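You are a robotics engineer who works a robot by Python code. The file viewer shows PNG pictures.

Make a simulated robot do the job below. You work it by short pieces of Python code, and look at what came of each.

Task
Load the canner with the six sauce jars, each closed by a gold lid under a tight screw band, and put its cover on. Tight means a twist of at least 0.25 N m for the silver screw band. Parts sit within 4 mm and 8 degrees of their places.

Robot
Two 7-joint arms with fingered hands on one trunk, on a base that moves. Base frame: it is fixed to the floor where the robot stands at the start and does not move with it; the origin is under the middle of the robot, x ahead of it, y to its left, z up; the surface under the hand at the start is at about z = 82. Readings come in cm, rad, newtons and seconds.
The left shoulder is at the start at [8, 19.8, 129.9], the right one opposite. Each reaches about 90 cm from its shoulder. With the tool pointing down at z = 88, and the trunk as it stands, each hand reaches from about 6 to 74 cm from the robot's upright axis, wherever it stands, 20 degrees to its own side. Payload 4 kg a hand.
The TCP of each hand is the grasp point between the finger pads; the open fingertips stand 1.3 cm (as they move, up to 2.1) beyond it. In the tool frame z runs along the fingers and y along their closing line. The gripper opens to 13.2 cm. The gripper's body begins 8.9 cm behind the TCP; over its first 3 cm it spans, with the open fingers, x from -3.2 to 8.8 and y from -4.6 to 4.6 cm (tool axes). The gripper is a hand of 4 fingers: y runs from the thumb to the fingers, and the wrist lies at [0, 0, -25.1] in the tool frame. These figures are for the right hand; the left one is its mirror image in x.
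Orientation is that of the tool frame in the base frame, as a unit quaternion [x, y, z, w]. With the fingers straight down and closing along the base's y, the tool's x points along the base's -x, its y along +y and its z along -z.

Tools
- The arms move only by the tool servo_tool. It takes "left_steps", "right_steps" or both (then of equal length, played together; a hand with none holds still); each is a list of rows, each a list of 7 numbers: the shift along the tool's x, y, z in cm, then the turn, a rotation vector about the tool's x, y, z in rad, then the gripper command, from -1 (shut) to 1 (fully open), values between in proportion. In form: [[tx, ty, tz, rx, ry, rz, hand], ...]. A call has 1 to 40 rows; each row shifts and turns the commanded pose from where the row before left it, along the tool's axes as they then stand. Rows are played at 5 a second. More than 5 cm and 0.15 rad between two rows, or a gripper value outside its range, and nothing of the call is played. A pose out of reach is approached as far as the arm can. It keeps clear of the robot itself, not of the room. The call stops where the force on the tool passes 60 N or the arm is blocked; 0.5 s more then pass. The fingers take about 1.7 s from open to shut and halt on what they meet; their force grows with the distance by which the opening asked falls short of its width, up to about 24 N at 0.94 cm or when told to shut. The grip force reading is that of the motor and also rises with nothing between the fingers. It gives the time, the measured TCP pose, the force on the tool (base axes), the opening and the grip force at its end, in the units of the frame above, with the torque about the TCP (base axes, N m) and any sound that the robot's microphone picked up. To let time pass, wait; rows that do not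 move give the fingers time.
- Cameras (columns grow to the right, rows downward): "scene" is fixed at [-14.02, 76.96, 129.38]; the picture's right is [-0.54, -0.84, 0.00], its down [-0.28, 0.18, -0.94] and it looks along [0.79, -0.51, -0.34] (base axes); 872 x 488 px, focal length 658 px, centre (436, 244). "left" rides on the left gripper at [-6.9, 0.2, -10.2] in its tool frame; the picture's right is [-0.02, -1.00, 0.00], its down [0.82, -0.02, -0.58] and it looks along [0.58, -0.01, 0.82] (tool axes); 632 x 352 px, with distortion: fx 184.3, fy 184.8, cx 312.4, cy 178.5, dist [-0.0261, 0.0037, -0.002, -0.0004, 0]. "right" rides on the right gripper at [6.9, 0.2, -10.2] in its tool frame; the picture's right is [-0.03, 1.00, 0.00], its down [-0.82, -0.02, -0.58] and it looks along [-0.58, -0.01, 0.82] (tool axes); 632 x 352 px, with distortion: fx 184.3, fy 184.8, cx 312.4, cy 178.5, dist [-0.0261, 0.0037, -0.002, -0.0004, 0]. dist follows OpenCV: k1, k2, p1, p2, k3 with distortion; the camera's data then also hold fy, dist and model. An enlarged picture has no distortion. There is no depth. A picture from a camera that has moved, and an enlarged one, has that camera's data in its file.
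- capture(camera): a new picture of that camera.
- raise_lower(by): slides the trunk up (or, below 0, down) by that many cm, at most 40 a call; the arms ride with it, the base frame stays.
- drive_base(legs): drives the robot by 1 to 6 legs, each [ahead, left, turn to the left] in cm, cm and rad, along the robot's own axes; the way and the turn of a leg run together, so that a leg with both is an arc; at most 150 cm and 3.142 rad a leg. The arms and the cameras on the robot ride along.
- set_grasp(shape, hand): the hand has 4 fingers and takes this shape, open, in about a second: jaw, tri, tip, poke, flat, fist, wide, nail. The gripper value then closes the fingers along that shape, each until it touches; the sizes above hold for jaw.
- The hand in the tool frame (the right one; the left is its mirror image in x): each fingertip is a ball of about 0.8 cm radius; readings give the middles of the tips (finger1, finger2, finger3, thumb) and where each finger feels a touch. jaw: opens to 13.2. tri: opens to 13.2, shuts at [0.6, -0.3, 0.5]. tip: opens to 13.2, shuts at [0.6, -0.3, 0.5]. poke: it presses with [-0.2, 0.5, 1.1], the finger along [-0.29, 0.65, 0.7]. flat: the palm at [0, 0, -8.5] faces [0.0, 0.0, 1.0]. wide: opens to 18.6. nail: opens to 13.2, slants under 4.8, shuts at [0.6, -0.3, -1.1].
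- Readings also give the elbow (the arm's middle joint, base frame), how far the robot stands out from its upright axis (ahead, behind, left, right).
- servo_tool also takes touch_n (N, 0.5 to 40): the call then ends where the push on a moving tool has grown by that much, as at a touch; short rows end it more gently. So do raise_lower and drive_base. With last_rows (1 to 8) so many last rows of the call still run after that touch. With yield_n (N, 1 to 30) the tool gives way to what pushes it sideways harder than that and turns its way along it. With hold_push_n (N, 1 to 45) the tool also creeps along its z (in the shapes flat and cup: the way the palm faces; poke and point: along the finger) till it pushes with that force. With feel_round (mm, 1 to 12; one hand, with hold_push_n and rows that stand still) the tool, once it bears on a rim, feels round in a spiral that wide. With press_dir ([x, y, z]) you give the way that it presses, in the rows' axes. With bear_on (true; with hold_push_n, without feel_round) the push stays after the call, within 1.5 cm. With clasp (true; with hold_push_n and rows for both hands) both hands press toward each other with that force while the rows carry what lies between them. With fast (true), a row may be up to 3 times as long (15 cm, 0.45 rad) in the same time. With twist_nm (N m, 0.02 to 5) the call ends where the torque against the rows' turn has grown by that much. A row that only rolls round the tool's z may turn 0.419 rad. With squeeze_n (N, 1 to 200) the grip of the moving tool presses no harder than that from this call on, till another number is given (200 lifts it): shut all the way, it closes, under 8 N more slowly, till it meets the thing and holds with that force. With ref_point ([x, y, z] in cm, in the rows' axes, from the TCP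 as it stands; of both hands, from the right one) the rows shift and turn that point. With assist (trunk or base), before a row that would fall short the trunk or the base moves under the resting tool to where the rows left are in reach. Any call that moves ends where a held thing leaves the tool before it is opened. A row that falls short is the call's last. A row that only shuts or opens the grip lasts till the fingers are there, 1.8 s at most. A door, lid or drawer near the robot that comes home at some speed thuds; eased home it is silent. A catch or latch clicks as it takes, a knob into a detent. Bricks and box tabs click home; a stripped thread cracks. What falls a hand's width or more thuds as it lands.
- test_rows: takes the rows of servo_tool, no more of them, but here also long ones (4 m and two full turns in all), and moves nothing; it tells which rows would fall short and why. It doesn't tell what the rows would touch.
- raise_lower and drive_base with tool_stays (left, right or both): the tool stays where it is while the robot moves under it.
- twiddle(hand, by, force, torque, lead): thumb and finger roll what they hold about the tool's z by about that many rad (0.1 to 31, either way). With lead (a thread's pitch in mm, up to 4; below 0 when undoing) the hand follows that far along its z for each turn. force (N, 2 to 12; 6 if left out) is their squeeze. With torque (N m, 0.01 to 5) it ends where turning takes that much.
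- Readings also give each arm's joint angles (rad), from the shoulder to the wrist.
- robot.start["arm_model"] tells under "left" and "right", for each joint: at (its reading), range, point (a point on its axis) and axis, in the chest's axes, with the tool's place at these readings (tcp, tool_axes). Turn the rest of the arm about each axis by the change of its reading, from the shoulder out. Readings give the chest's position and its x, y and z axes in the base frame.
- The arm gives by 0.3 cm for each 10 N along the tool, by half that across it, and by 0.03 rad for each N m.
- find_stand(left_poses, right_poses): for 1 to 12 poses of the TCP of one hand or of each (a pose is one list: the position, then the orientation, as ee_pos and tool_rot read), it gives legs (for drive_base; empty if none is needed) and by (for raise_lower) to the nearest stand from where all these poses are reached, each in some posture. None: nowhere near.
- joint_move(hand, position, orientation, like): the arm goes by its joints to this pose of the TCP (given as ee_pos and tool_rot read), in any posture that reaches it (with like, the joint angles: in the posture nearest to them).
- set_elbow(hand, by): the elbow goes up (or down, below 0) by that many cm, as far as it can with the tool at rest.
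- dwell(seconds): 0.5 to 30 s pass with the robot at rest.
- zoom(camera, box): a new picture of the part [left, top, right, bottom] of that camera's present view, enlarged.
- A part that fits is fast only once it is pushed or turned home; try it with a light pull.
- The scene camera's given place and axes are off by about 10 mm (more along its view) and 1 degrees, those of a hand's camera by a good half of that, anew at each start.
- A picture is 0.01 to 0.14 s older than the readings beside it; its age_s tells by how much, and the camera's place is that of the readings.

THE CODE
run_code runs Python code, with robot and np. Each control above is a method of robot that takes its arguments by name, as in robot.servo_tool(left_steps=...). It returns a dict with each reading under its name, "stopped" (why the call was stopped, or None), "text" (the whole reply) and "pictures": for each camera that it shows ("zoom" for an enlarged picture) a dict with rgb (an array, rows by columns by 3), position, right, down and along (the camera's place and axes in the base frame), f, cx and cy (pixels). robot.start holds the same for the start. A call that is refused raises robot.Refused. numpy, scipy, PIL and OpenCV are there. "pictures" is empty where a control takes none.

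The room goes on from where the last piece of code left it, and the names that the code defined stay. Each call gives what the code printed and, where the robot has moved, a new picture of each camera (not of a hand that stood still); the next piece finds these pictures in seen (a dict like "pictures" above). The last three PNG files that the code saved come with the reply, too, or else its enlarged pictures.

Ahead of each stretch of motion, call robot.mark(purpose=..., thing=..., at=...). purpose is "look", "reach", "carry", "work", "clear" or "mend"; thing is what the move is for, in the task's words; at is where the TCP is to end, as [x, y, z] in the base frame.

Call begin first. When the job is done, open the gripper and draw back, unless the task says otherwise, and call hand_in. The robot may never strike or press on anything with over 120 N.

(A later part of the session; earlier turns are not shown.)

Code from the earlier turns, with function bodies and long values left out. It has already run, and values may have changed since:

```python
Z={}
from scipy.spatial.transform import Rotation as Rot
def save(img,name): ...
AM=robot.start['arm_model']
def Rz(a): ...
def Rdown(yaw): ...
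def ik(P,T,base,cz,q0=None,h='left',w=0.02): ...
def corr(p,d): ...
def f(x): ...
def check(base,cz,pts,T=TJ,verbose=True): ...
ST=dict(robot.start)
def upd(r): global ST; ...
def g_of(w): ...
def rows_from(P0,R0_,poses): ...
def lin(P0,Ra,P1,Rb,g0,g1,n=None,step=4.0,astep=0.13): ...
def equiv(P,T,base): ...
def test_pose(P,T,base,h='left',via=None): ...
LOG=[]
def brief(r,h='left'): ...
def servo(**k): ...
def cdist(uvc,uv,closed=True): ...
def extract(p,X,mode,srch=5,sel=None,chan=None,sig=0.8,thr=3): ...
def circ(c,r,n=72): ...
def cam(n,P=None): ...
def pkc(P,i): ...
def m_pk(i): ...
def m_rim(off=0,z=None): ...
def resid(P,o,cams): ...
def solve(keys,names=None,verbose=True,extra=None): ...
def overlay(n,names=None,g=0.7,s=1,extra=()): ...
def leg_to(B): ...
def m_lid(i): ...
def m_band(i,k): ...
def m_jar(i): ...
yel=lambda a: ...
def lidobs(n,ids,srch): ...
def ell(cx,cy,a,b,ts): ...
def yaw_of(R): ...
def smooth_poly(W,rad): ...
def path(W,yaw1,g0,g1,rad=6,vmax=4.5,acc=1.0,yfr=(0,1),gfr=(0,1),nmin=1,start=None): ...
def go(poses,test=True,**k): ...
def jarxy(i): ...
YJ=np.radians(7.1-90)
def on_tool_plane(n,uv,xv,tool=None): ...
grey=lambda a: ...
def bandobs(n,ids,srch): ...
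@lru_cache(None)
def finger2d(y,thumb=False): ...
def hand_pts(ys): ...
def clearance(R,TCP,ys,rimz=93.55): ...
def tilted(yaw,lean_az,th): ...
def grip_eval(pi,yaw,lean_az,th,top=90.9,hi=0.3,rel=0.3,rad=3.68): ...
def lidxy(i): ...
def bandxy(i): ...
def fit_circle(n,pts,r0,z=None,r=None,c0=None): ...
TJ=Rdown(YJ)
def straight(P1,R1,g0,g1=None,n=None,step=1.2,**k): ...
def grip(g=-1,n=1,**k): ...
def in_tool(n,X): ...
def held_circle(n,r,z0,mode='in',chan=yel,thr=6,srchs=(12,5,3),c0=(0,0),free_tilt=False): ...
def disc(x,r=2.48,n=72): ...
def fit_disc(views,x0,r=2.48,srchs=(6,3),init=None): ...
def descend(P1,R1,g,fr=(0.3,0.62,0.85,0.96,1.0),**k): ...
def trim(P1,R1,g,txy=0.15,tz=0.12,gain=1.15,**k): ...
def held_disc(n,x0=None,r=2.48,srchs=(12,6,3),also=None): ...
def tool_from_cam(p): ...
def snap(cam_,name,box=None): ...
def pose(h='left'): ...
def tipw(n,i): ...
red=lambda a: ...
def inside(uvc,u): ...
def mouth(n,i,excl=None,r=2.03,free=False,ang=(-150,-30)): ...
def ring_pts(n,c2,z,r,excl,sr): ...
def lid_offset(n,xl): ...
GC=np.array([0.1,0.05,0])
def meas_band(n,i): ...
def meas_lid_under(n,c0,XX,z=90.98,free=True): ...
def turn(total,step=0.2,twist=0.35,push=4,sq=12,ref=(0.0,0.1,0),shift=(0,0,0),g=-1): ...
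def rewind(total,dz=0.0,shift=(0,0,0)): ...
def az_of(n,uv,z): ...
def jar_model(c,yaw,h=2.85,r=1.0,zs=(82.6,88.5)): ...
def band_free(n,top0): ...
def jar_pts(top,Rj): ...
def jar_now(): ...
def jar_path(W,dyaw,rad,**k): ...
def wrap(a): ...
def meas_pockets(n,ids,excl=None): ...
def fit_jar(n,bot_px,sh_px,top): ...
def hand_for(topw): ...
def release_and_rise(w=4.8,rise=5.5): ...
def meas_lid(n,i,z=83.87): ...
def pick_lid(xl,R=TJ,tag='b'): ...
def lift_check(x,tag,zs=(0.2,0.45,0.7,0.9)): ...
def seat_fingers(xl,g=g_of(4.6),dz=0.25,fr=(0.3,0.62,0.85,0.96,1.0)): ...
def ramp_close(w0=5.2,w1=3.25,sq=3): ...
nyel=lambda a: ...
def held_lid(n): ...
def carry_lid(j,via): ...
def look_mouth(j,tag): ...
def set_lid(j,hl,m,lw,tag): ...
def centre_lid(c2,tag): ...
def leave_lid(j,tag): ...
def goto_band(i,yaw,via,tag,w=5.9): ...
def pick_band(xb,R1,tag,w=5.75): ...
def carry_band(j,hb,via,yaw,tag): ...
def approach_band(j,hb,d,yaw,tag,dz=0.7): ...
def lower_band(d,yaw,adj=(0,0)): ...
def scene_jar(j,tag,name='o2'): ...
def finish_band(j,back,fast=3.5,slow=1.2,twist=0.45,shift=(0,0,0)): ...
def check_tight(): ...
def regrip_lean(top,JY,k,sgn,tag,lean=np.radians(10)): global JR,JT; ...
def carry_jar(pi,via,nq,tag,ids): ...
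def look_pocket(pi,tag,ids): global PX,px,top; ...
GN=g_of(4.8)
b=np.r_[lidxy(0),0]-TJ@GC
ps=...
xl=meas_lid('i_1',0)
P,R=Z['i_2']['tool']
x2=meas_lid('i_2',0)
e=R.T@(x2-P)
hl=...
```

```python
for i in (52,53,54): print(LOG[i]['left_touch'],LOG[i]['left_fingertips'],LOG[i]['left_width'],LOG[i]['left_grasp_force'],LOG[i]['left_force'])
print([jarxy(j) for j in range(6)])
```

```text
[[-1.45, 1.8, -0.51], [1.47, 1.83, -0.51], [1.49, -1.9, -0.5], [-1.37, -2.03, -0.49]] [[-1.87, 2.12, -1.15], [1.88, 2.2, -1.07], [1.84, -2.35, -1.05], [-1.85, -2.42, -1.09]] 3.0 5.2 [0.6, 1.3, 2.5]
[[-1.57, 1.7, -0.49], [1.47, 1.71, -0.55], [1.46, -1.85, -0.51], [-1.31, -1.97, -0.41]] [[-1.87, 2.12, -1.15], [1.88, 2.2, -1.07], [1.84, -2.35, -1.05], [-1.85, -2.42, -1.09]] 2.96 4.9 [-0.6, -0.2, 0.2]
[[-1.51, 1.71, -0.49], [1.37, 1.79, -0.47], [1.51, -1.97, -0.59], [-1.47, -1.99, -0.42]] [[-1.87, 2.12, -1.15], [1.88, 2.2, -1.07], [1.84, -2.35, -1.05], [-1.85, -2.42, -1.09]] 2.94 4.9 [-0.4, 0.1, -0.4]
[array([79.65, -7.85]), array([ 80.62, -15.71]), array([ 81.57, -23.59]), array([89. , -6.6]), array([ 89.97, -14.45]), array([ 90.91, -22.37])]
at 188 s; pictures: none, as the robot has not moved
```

```python
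robot.mark(purpose='carry',thing='gold lid',at=[*jarxy(1),90.9])
P0,_=pose(); hl[2]=-0.5
r=carry_lid(1,[np.r_[P0[:2],88.5],np.array([72,6,94.0])])
hl,m,lw=look_mouth(1,'i_4')
```

```text
t=191.9 stop=None P=[ 80.34 -16.07  93.36] yaw=-82.9 zax=[-0.003, -0.0, -1.0] F=[0.3, 0.3, 0.5] Tq=[0.03, 0.03, 0.0] w=2.84 gf=5.2 q=[-0.166, 0.339, 0.89, 0.524, 0.768, -2.183, 1.44] cz=134.76
   > left_touch: [[-1.44, 1.66, -0.55], [1.54, 1.81, -0.38], [1.52, -2.08, -0.39], [-1.51, -1.9, -0.4]]
   > left joints allow a turn about the tool's z of: [4.538, -1.571]
held lid [ 0.04 -0.05 -0.39] 66 med 0.29
mouth [ 80.64 -15.59   2.04] 32 rms 0.006 vs model [0.02 0.12]
lid-mouth [-0.36 -0.3 ] height 2.827917552408863
at 192 s; pictures: scene, left, o1.png
```

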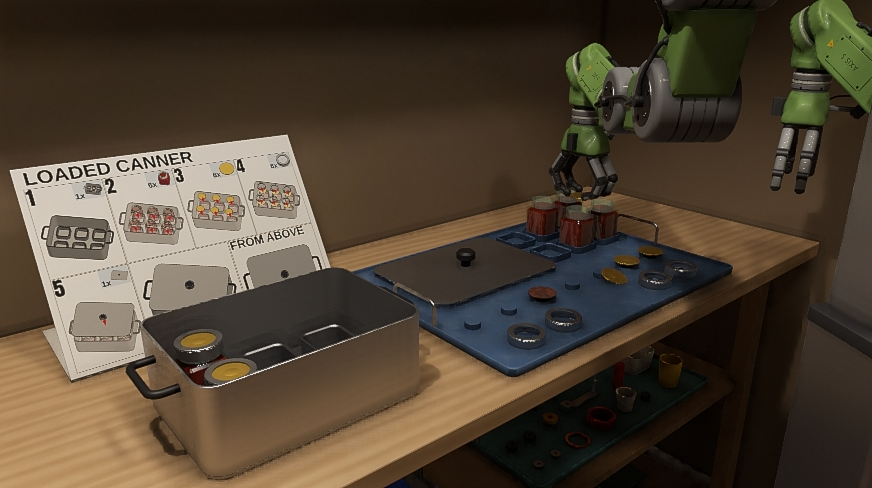

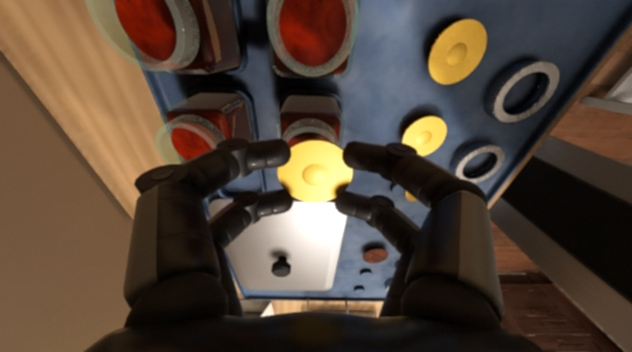

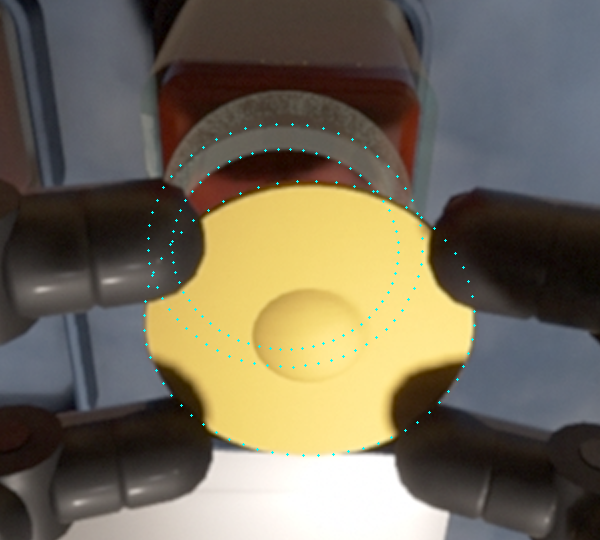

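```python
c2,l2=set_lid(1,hl,m,lw,'i_5')
```

```text
t=193.2 stop=None P=[ 80.91 -15.7   90.74] yaw=-83.0 zax=[0.003, 0.003, -1.0] F=[-0.5, 0.4, 2.4] Tq=[0.0, 0.01, 0.03] w=2.84 gf=5.4 q=[-0.157, 0.356, 0.812, 0.532, 0.71, -2.094, 1.375] cz=134.77
   > left_touch: [[-1.48, 1.62, -0.48], [1.5, 1.8, -0.44], [1.46, -1.92, -0.48], [-1.44, -1.87, -0.45]]
   > left joints allow a turn about the tool's z of: [4.538, -1.745]
t=195.4 stop=None P=[ 80.67 -15.59  90.57] yaw=-83.0 zax=[0.001, 0.001, -1.0] F=[1.0, -0.5, 0.6] Tq=[-0.01, 0.0, 0.0] w=4.75 gf=0.0 q=[-0.157, 0.354, 0.81, 0.532, 0.71, -2.093, 1.374] cz=134.76
   > left joints allow a turn about the tool's z of: [4.538, -1.745]
disc [ 80.63 -15.46  90.88] tilt 0.4 down az -60.7 rms 0.11 [72] zrange 90.86 90.9
neck [ 80.55 -15.64] 52 rms 0.17 lid [ 80.64 -15.52   2.46] lid-neck [0.09 0.11]
at 195 s; pictures: scene, left, o1.png
```

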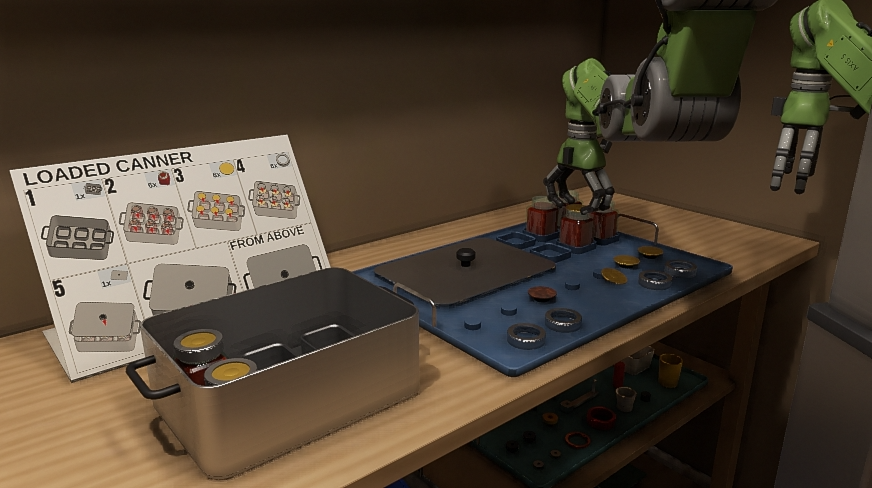

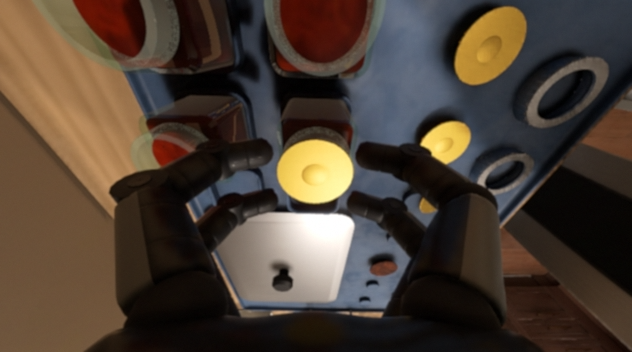

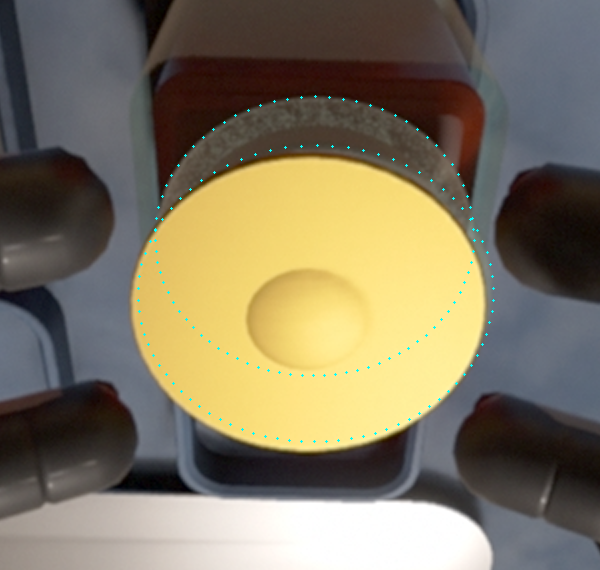

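```python
c2,l2=centre_lid(c2,'i_6')
```

```text
t=198.3 stop=None P=[ 80.76 -15.78  90.06] yaw=-83.0 zax=[0.001, 0.001, -1.0] F=[-0.3, -0.2, -0.2] Tq=[-0.01, 0.0, -0.03] w=3.49 gf=0.6 q=[-0.161, 0.358, 0.792, 0.532, 0.698, -2.072, 1.365] cz=134.76
   > left_touch: [[-1.36, 1.92, -1.15], -, [1.57, -2.01, -1.02], [-1.38, -2.05, -0.91]]
   > left joints allow a turn about the tool's z of: [4.538, -1.745]
[[-1.78, 2.56, -1.11], [1.79, 2.54, -1.11], [1.76, -2.45, -1.16], [-1.94, -2.6, -1.11]]
disc [ 80.61 -15.69  90.9 ] tilt 0.6 down az -73.2 rms 0.59 [72] zrange 90.88 90.93
neck [ 80.61 -15.81] 52 rms 1.06 lid [ 80.62 -15.74   2.47] lid-neck [0.01 0.07]
at 198 s; pictures: scene, left, o1.png
```

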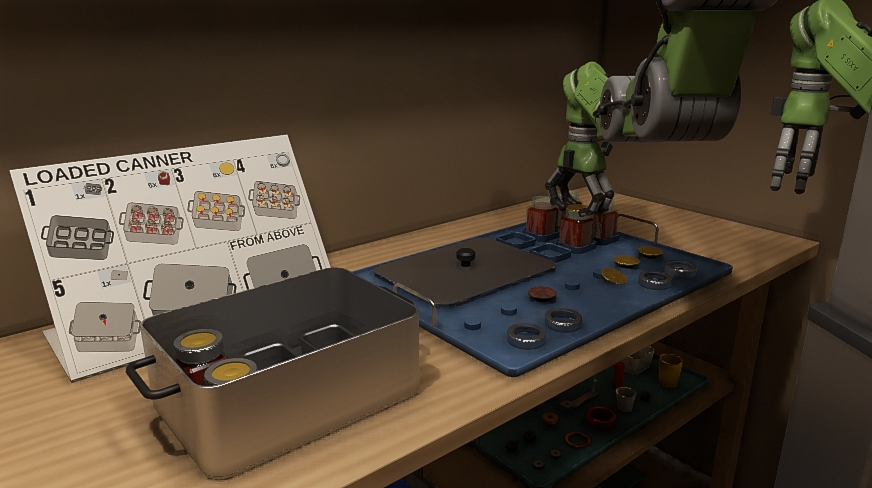

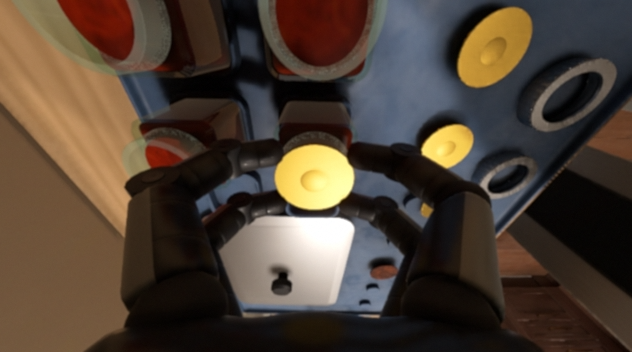

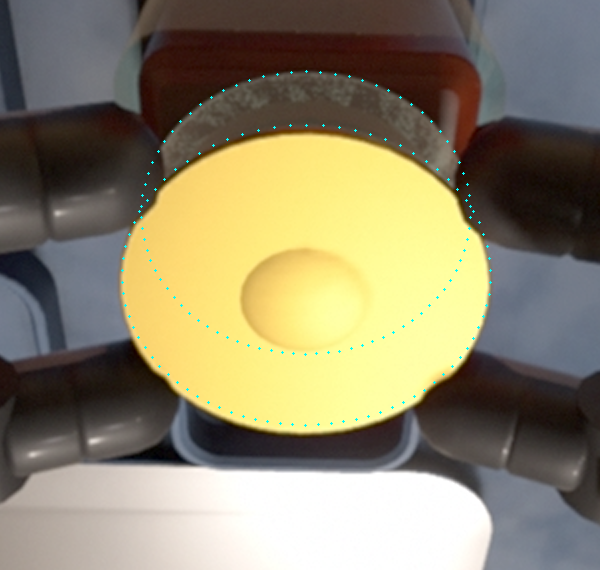

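```python
c2,l2,x=leave_lid(1,'i_7')
def test_path(ps):
    P0,Ra=pose(); return robot.test_rows(left_steps=rows_from(P0,Ra,ps))['text'].split('\n')[0][:200]
for i in (1,0):
  for yw in (-30,-10,10,30):
    R1=Rdown(np.radians(yw)); b=np.r_[bandxy(i),0]-R1@GC
    via=[np.array([68,b[1]-3,93.5])]
    ps=path(via+[np.r_[b[:2],89.0],np.r_[b[:2],86.6]],np.radians(yw),1,g_of(5.9),rad=[7]*len(via)+[2.5],yfr=(0,0.8),gfr=(0,0.7),acc=0.8)
    ps+=[(np.r_[b[:2],84.2],R1,g_of(5.9))]
    q,e=ik(np.r_[b[:2],84.2],R1,ST['robot x, y, heading'],134.7,q0=LOG[60]['left_joint angles'])
    print(i,yw,len(ps),test_path(ps),q.round(2),round(e,2))
print(LOG[60]['left_joint angles'],np.degrees(yaw_of(Rot.from_quat(LOG[60]['left_tool_rot']).as_matrix())),AM['left']['range'])
```

```text
t=201.0 stop=None P=[ 80.87 -15.59  94.66] yaw=-82.8 zax=[0.0, 0.0, -1.0] F=[0.1, 1.3, 0.7] Tq=[-0.01, 0.01, 0.03] w=8.57 gf=0.1 q=[-0.155, 0.349, 0.894, 0.545, 0.798, -2.232, 1.461] cz=134.76
   > left joints allow a turn about the tool's z of: [4.712, -1.571]
disc [ 80.64 -15.62  91.02] tilt 0.2 down az -2.6 rms 0.14 [72] zrange 91.01 91.03
neck [ 80.61 -15.69] 52 rms 0.78 lid [ 80.63 -15.6    2.49] lid-neck [0.02 0.08]
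1 -30 15 every row is in reach [ 0.31 -1.01  1.07  1.63  0.71 -2.09  1.83] 0.0
1 -10 15 every row is in reach [ 0.32 -1.03  1.11  1.6   0.7  -2.07  2.16] 0.0
1 10 16 every row is in reach [ 0.32 -1.06  1.15  1.57  0.68 -2.04  2.5 ] 0.0
1 30 19 left hand would fall short: row 13, 14, 15 (row 13: the arm would meet the robot's body; short by 2.8 cm and 0.122 rad; another posture of the arm reaches the last pose; with assist the robot looks fo [ 0.32 -1.09  1.2   1.54  0.67 -2.02  2.83] 0.0
0 -30 17 every row is in reach [ 0.71 -0.97  1.01  1.67  0.73 -2.12  1.45] 0.0
0 -10 17 every row is in reach [ 0.71 -1.    1.06  1.64  0.71 -2.1   1.78] 0.0
0 10 17 every row is in reach [ 0.72 -1.03  1.1   1.6   0.7  -2.07  2.12] 0.0
0 30 19 every row is in reach [ 0.72 -1.06  1.15  1.57  0.69 -2.05  2.45] 0.0
[-0.024, -0.965, 1.161, 1.497, 0.705, -2.089, 2.379] -17.832260337589524 [[-1.8675, 1.8675], [-1.15192, 2.16421], [-0.45379, 1.65806], [0.03491, 2.56563], [-2.86234, 2.86234], [-2.86234, 2.86234], [-3.00197, 3.00197]]
at 201 s; pictures: scene, left, 668_zoom.png
```

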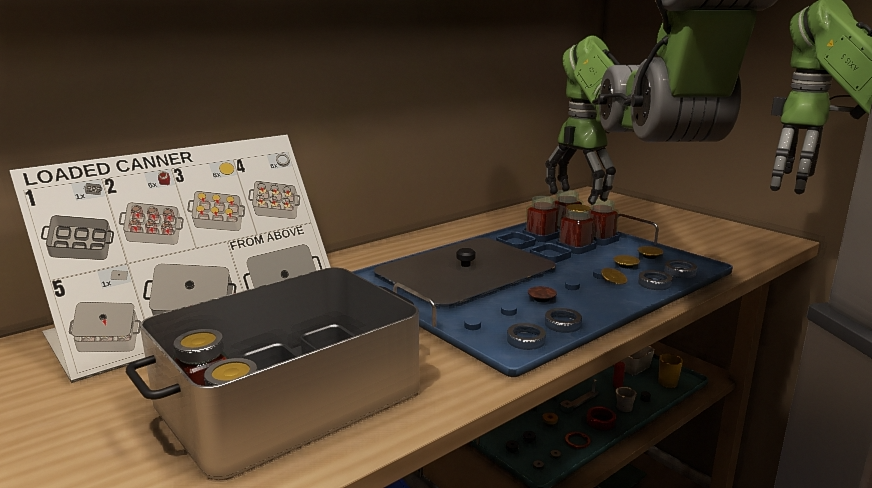

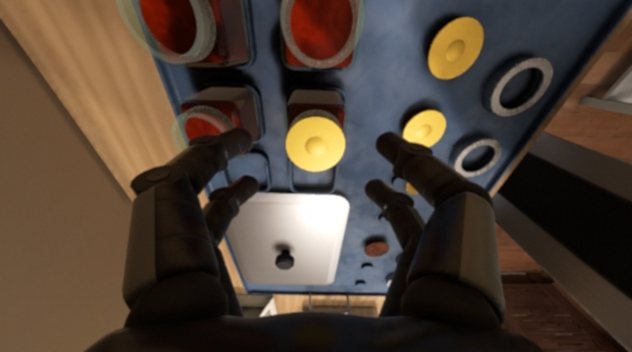

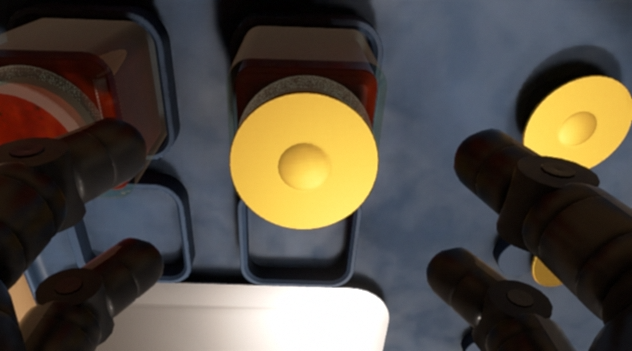

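```python
yw=np.radians(-18)
xb=goto_band(1,yw,[np.array([68,7.8,93.5])],'i_8')
```

```text
t=205.9 stop=None P=[55.35 10.73 86.24] yaw=-17.8 zax=[-0.005, -0.003, -1.0] F=[-0.7, 0.2, -0.2] Tq=[0.0, 0.01, 0.01] w=5.89 gf=0.1 q=[0.332, -0.698, 0.579, 2.026, 0.962, -2.464, 2.271] cz=134.62
   > left joints allow a turn about the tool's z of: [5.411, -0.175]
band [55.55 10.92 84.12] vs model [-0.03  0.07] 72 66 med 0.76
at 206 s; pictures: scene, left, o1.png
```

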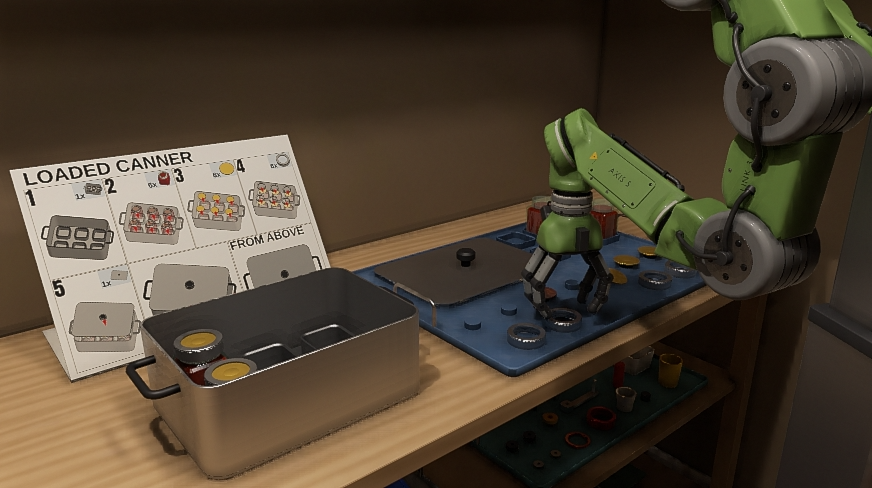

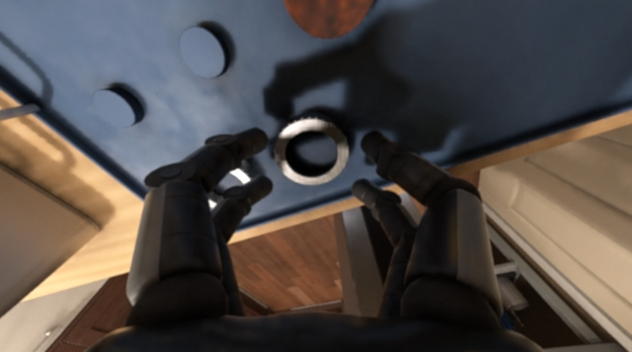

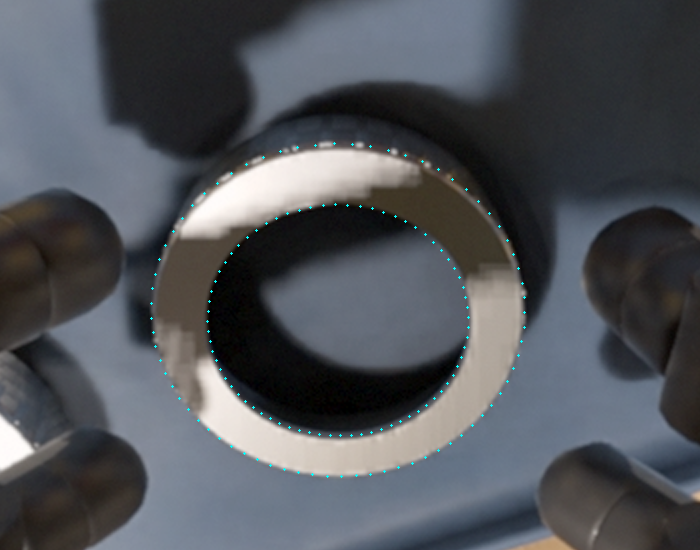

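```python
hb=pick_band(xb,Rdown(yw),'i_9'); print(hb, ST['left_elbow'])
YS=np.radians(-3); R1=Rdown(YS); tgt=jarxy(1)-(R1@np.r_[hb[:2],0])[:2]; P0,_=pose()
via=[np.r_[P0[:2],87.5],np.array([68,4,94.5])]
print(test_path(path(via+[np.r_[tgt,95.3],np.r_[tgt,94.3]],YS,-1,-1,rad=[2]+[6]*(len(via)-1)+[3],yfr=(0.2,0.9),acc=0.8)))
```

```text
t=207.1 stop=None P=[55.95 10.75 84.35] yaw=-18.4 zax=[-0.001, 0.004, -1.0] F=[-0.7, 0.4, 0.6] Tq=[-0.01, 0.02, -0.01] w=5.79 gf=0.0 q=[0.328, -0.661, 0.515, 2.009, 0.885, -2.368, 2.194] cz=134.61
   > left joints allow a turn about the tool's z of: [5.236, -0.698]
held band [ 0.24 -0.03  0.13] tilt deg [ 0.63 -0.4 ] 86 80 med 0.73
t=208.4 stop=None P=[55.93 10.74 84.36] yaw=-18.4 zax=[-0.001, 0.004, -1.0] F=[0.1, 0.1, -0.1] Tq=[0.01, -0.02, -0.02] w=4.04 gf=10.1 q=[0.328, -0.661, 0.515, 2.011, 0.885, -2.368, 2.194] cz=134.61
   > left_touch: [[-1.65, 2.09, 0.5], [1.52, 2.49, 0.5], [1.65, -2.46, 0.5], [-1.55, -2.15, 0.49]]
   > left joints allow a turn about the tool's z of: [5.236, -0.698]
tips [[-1.85, 2.6, 0.48], [1.79, 2.99, 0.39], [1.81, -2.98, 0.49], [-1.88, -2.63, 0.54]]
held band [0.19 0.05 0.05] tilt deg [ 0.65 -0.82] 46 79 med 0.66
[ 0.19  0.05  0.05  0.01 -0.01] [25.66, 12.48, 104.33]
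every row is in reach
at 208 s; pictures: scene, left, 705_zoom.png, 707_zoom.png
```

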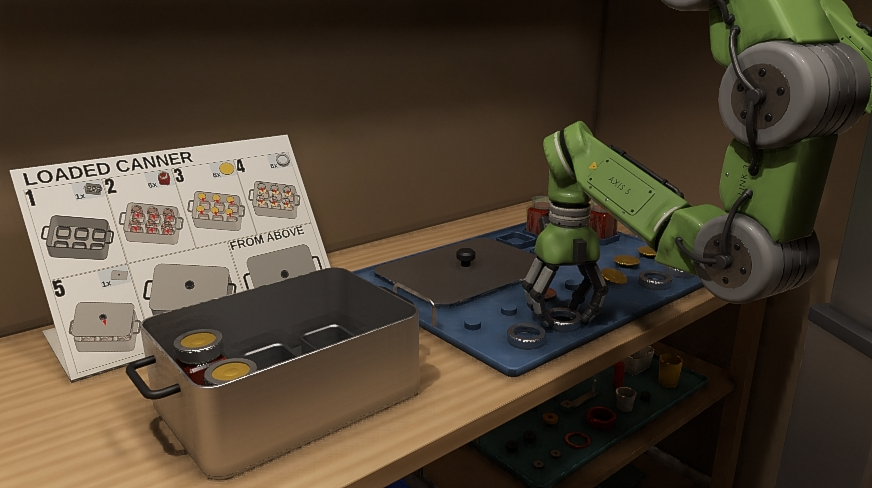

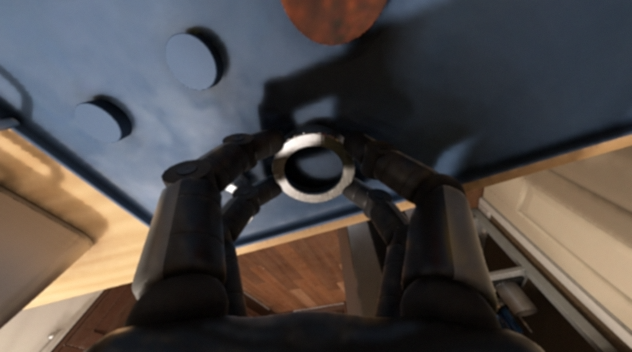

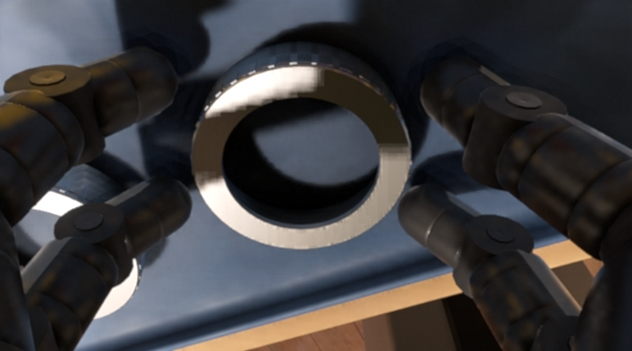

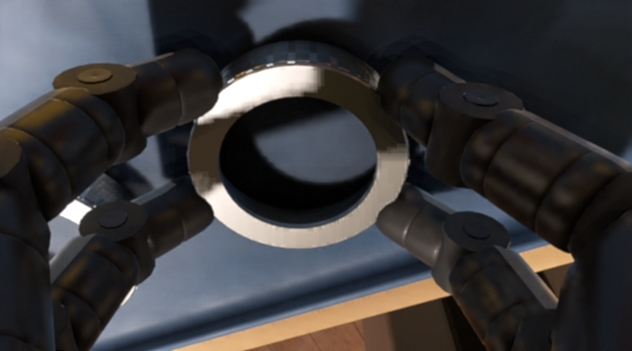

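```python
hb,d=carry_band(1,hb,via,YS,'i_10')
```

```text
t=211.8 stop=None P=[ 80.89 -15.67  94.42] yaw=-3.1 zax=[0.008, 0.002, -1.0] F=[0.0, -0.4, -0.4] Tq=[0.03, -0.02, 0.03] w=4.0 gf=9.9 q=[-0.159, 0.384, 0.756, 0.691, 0.836, -2.299, 2.899] cz=134.74
   > left_touch: [[-1.6, 2.1, 0.51], [1.48, 2.58, 0.48], [1.62, -2.51, 0.56], [-1.64, -2.18, 0.44]]
   > left joints allow a turn about the tool's z of: [6.109, -0.175]
held band [0.2  0.08 0.06] tilt deg [ 1.94 -0.66] 29 61 med 0.46
lid under [ 80.61 -15.67  90.99] 78 med 0.26
band-lid [0.11 0.03 3.27]
at 212 s; pictures: scene, left, o1.png
```

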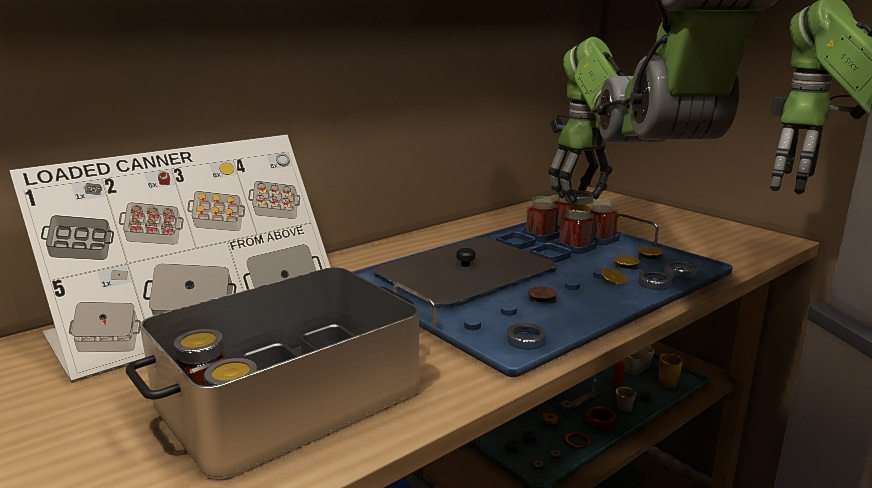

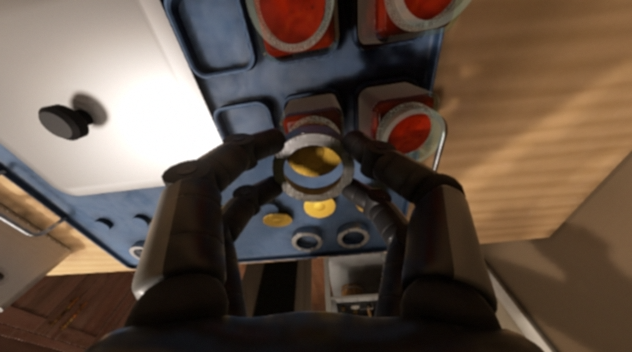

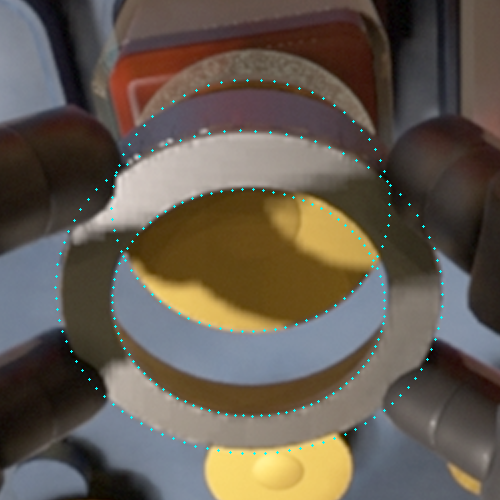

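```python
hb,d=approach_band(1,hb,d,YS,'i_11')
```

```text
t=213.8 stop=None P=[ 80.81 -15.73  93.63] yaw=-2.5 zax=[-0.0, -0.008, -1.0] F=[0.1, 0.2, -0.1] Tq=[0.0, 0.01, -0.01] w=4.0 gf=10.2 q=[-0.155, 0.374, 0.75, 0.695, 0.833, -2.281, 2.894] cz=134.74
   > left_touch: [[-1.6, 2.02, 0.53], [1.55, 2.46, 0.45], [1.59, -2.49, 0.53], [-1.61, -2.08, 0.53]]
   > left joints allow a turn about the tool's z of: [6.109, -0.175]
held band [0.19 0.08 0.05] tilt deg [ 1.6  -0.83] 27 59 med 0.31
lid under [ 80.56 -15.66  90.85] 71 med 0.2
band-lid [-0.03  0.12  2.74]
at 214 s; pictures: scene, left, o1.png, o2.png
```

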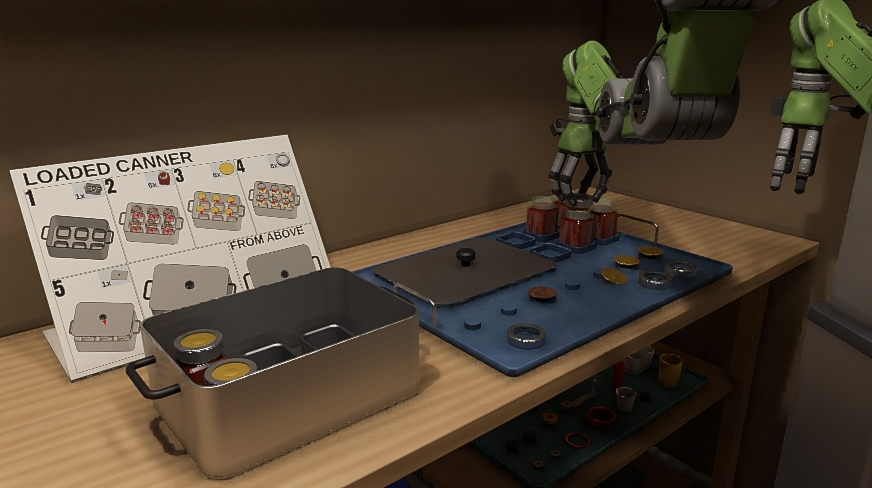

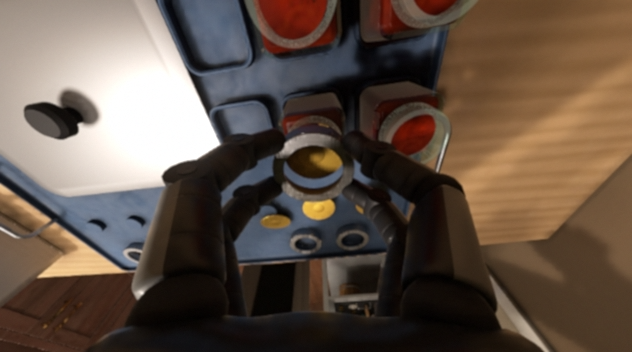

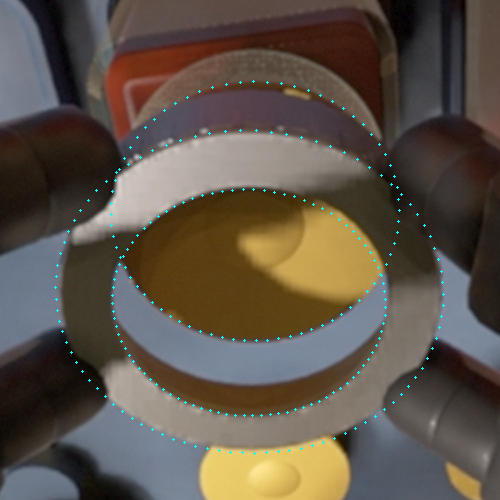

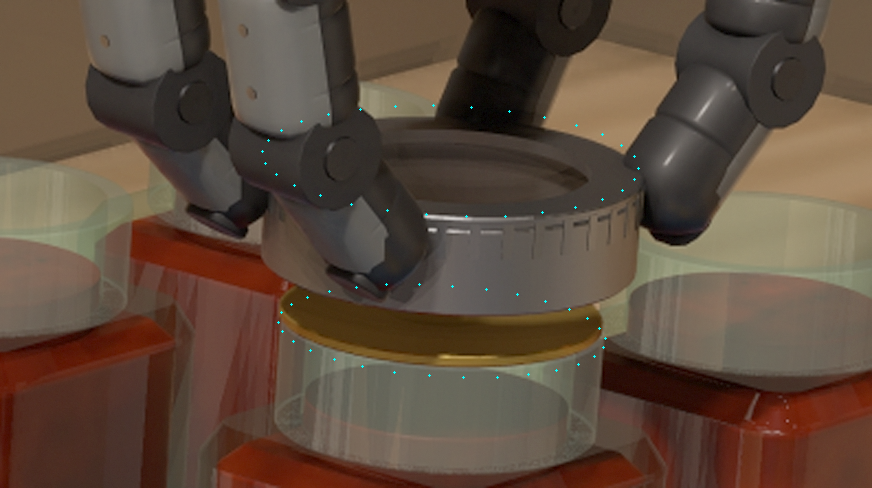

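```python
d[2]=2.55
r,ex=lower_band(d,YS,adj=(0.05,-0.03))
scene_jar(1,'i_12')
```

```text
t=216.1 stop=stopped in row 9 (left hand): the force on the tool changed by as much as was asked; the commanded pose now lies on the row's line, as far along as the tool got P=[ 81.03 -15.78  92.31] yaw=-3.2 zax=[-0.008, 0.0, -1.0] F=[-1.8, 0.7, 1.7] Tq=[-0.01, -0.02, 0.0] w=3.92 gf=10.2 q=[-0.157, 0.403, 0.698, 0.675, 0.799, -2.232, 2.854] cz=134.74
   > left_touch: [[-1.58, 2.11, 0.44], [1.47, 2.48, 0.45], [1.59, -2.39, 0.53], [-1.62, -2.11, 0.54]]
   > left joints allow a turn about the tool's z of: [5.934, -0.175]
   > stopped in row 9 (left hand): the force on the tool changed by as much as was asked; the commanded pose now lies on the row's line, as far along as the tool got
went down 1.2918601876614701 expected 1.5499999999999998 z 92.34169796414945 92.31
at 216 s; pictures: scene, left, o2.png
```

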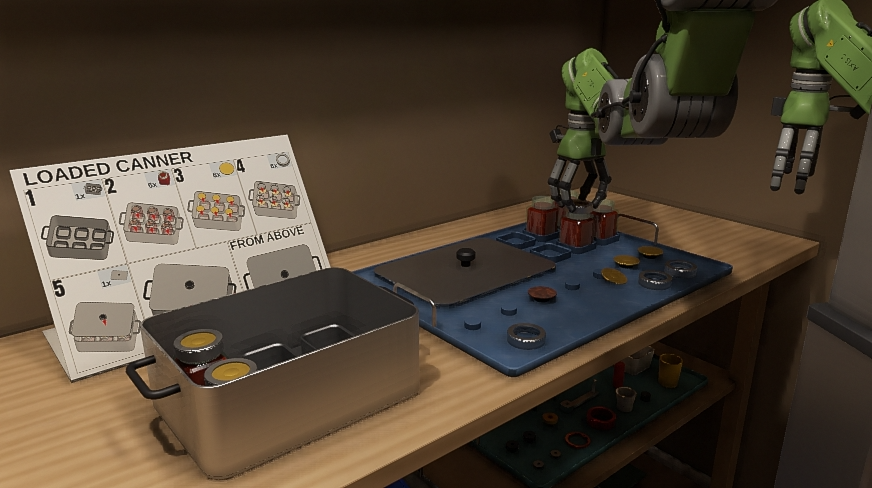

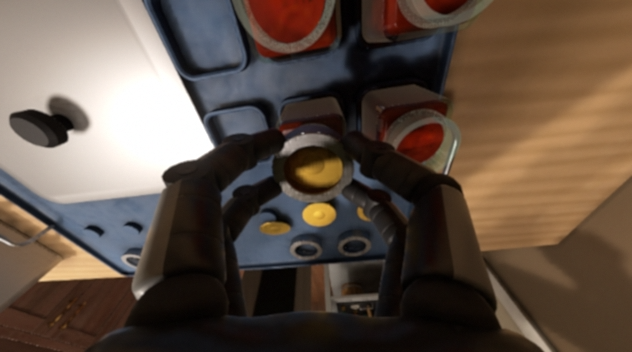

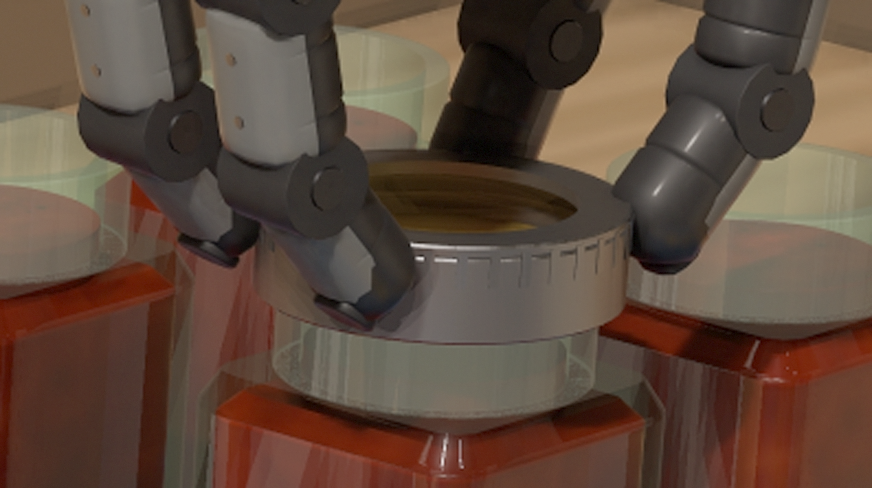

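```python
robot.mark(purpose='work',thing='silver screw band',at=[*jarxy(1),91.4])
r=turn(5.9,step=0.25,ref=(0.1,0.1,0))
scene_jar(1,'i_13')
```

```text
t=221.6 stop=None P=[ 81.06 -15.73  91.84] yaw=18.6 zax=[-0.006, -0.001, -1.0] F=[-3.2, 0.2, 2.4] Tq=[0.01, 0.13, 0.02] w=3.87 gf=12.0 q=[-0.155, 0.597, 0.169, 1.117, 0.923, -2.414, -2.929] cz=134.64
   > left_touch: [[-1.64, 2.2, 0.57], [1.5, 2.51, 0.45], [1.59, -2.41, 0.52], [-1.65, -2.12, 0.51]]
   > left joints allow a turn about the tool's z of: [0.0, -6.109]
tips [[-1.85, 2.6, 0.48], [1.77, 2.91, 0.59], [1.79, -2.79, 0.41], [-1.97, -2.48, 0.51]]
at 222 s; pictures: scene, left, o2.png
```

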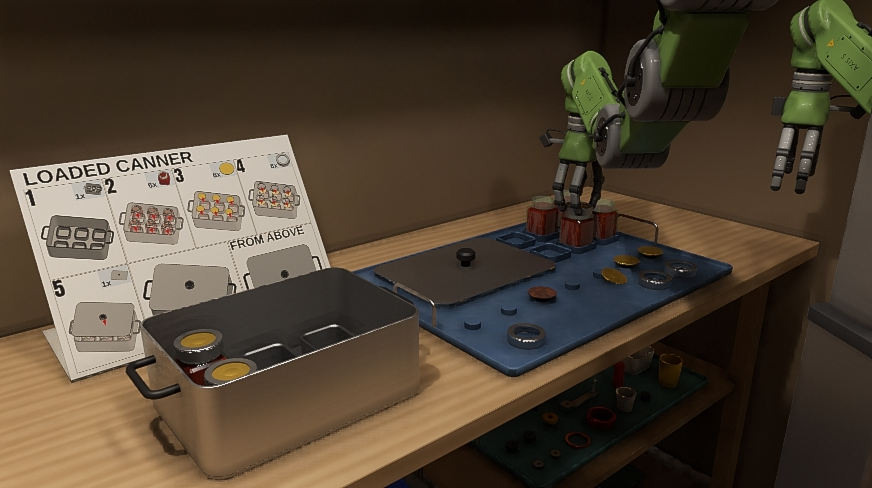

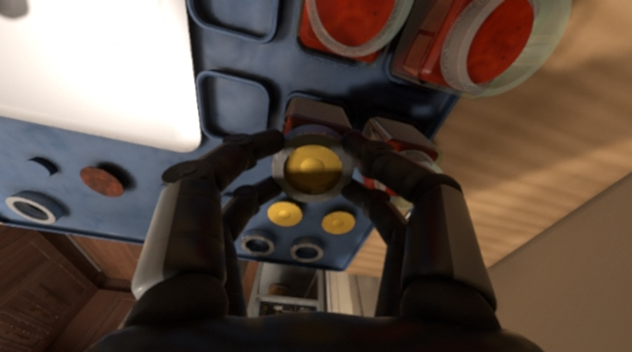

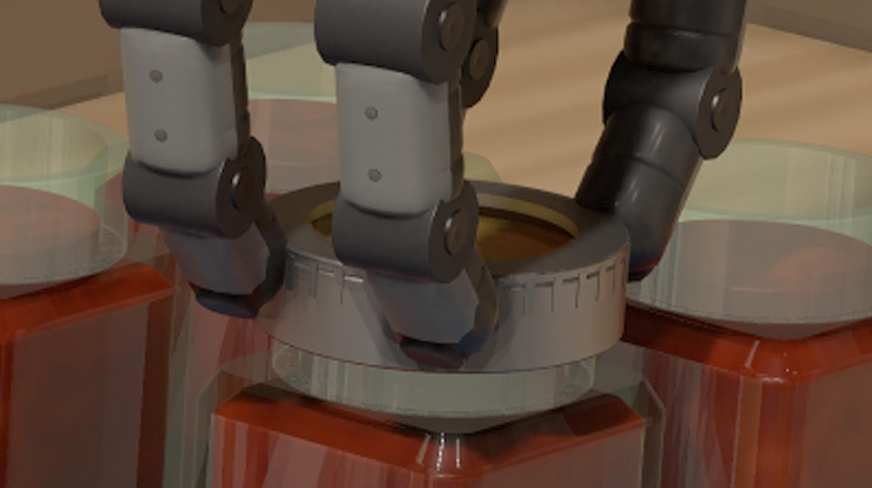

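```python
r=finish_band(1,5.2,shift=(-0.17,0.03,-0.2))
scene_jar(1,'i_14')
```

```text
t=226.7 stop=None P=[ 80.84 -15.75  91.42] yaw=-42.9 zax=[-0.006, 0.0, -1.0] F=[0.4, -0.1, -0.5] Tq=[0.01, -0.03, 0.0] w=5.49 gf=0.1 q=[-0.157, 0.372, 0.784, 0.574, 0.75, -2.154, 2.112] cz=134.63
   > left joints allow a turn about the tool's z of: [5.236, -1.047]
t=227.8 stop=None P=[ 80.82 -15.78  91.44] yaw=-43.3 zax=[-0.006, 0.002, -1.0] F=[-0.6, -0.7, 0.2] Tq=[0.0, 0.0, -0.05] w=4.01 gf=11.9 q=[-0.157, 0.372, 0.784, 0.576, 0.752, -2.155, 2.107] cz=134.63
   > left_touch: [[-1.48, 2.2, 0.5], [1.57, 2.23, 0.57], [1.5, -2.45, 0.56], [-1.54, -2.39, 0.49]]
   > left joints allow a turn about the tool's z of: [5.236, -1.047]
tips [[-1.77, 2.71, 0.49], [1.82, 2.7, 0.52], [1.74, -3.0, 0.5], [-1.79, -2.9, 0.48]]
t=232.6 stop=stopped in row 20 (left hand): the torque grew by the amount asked; the commanded pose is now the measured one P=[ 80.83 -15.7   91.23] yaw=94.9 zax=[-0.008, -0.0, -1.0] F=[-3.9, -2.3, 2.1] Tq=[0.0, 0.07, 0.27] w=3.92 gf=12.0 q=[-0.155, 0.492, 0.408, 0.927, 0.857, -2.318, -1.66] cz=134.62
   > left_touch: [[-1.54, 2.34, 0.54], [1.58, 2.3, 0.52], [1.52, -2.27, 0.43], [-1.59, -2.18, 0.5]]
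   > left joints allow a turn about the tool's z of: [1.396, -4.887]
   > stopped in row 20 (left hand): the torque grew by the amount asked; the commanded pose is now the measured one
turned 3.8695289746065034 sank 0.22138937895101662 [[-1.77, 2.71, 0.49], [1.82, 2.7, 0.52], [1.8, -2.7, 0.46], [-1.9, -2.65, 0.51]]
at 233 s; pictures: scene, left, o2.png
```

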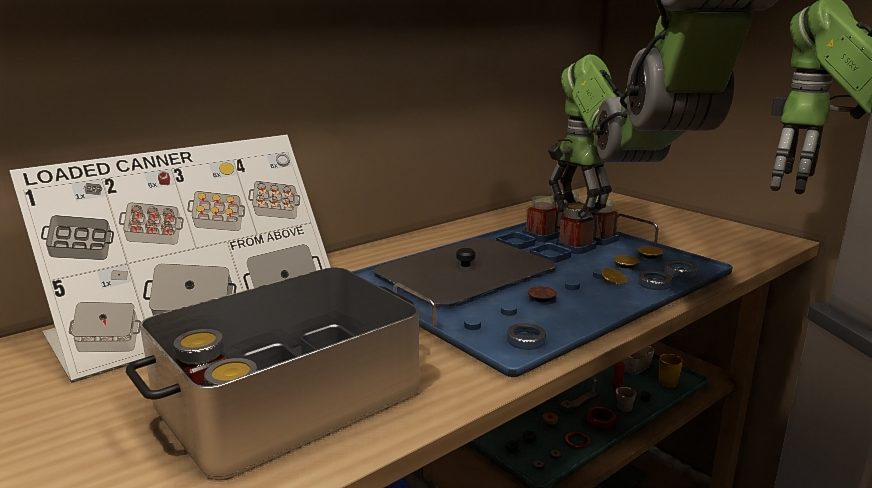

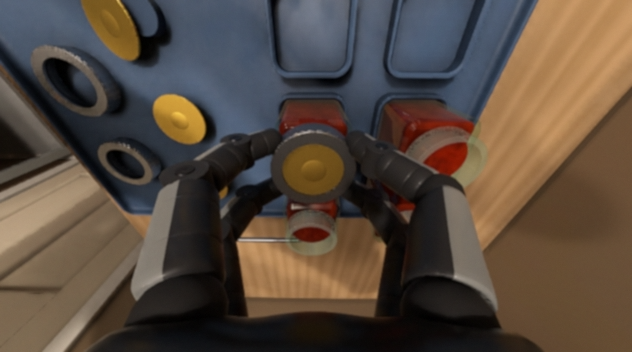

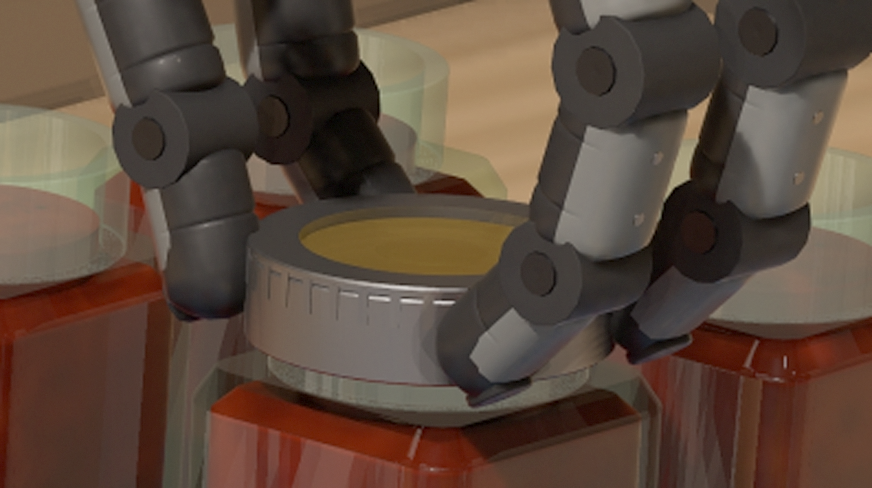

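```python
r=check_tight()
print(r['text'][-500:])
snap('left','i_15',[235,70,405,240]); P,R=Z['i_15']['tool']; top=band_free('i_15',np.r_[jarxy(1),91.25])
ex=jar_pts(top,Rz(np.radians(4.6))); save(overlay('i_15',s=2,g=.5,extra=ex[:2]),'o1')
```

```text
t=233.6 stop=stopped in row 3 (left hand): the torque grew by the amount asked; the commanded pose is now the measured one P=[ 80.79 -15.72  91.23] yaw=93.7 zax=[-0.013, -0.002, -1.0] F=[-0.2, -0.2, 0.6] Tq=[-0.01, 0.06, 0.29] w=3.96 gf=11.9 q=[-0.155, 0.489, 0.41, 0.929, 0.864, -2.321, -1.681] cz=134.62
   > left_touch: [[-1.6, 2.35, 0.52], [1.65, 2.24, 0.51], [1.51, -2.27, 0.53], [-1.61, -2.3, 0.55]]
   > left joints allow a turn about the tool's z of: [1.396, -4.887]
   > stopped in row 3 (left hand): the torque grew by the amount asked; the commanded pose is now the measured one
.792, 1.682, 1.18, 1.827, 2.88, -0.546]
right_elbow: [23.22, -26.1, 115.28]
left joints allow a turn about the tool's z of: [1.396, -4.887]
trunk travel left (down, up): [-75.6, 8.4]
robot x, y, heading: [19.76, -3.11, -0.386]
stands out: [68.1, 27.5, 27.5, 27.7]
chest position: [20.24, -3.6, 134.62]
chest axes: [[0.9274, -0.374, -0.0022], [0.374, 0.9274, 0.0003], [0.0019, -0.0011, 1.0]]
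stopped in row 3 (left hand): the torque grew by the amount asked; the commanded pose is now the measured one
band top [ 80.61 -15.74  91.43] in tool [-0.07  0.06 -0.22] 63 90 med 0.53
at 234 s; pictures: scene, o1.png
```

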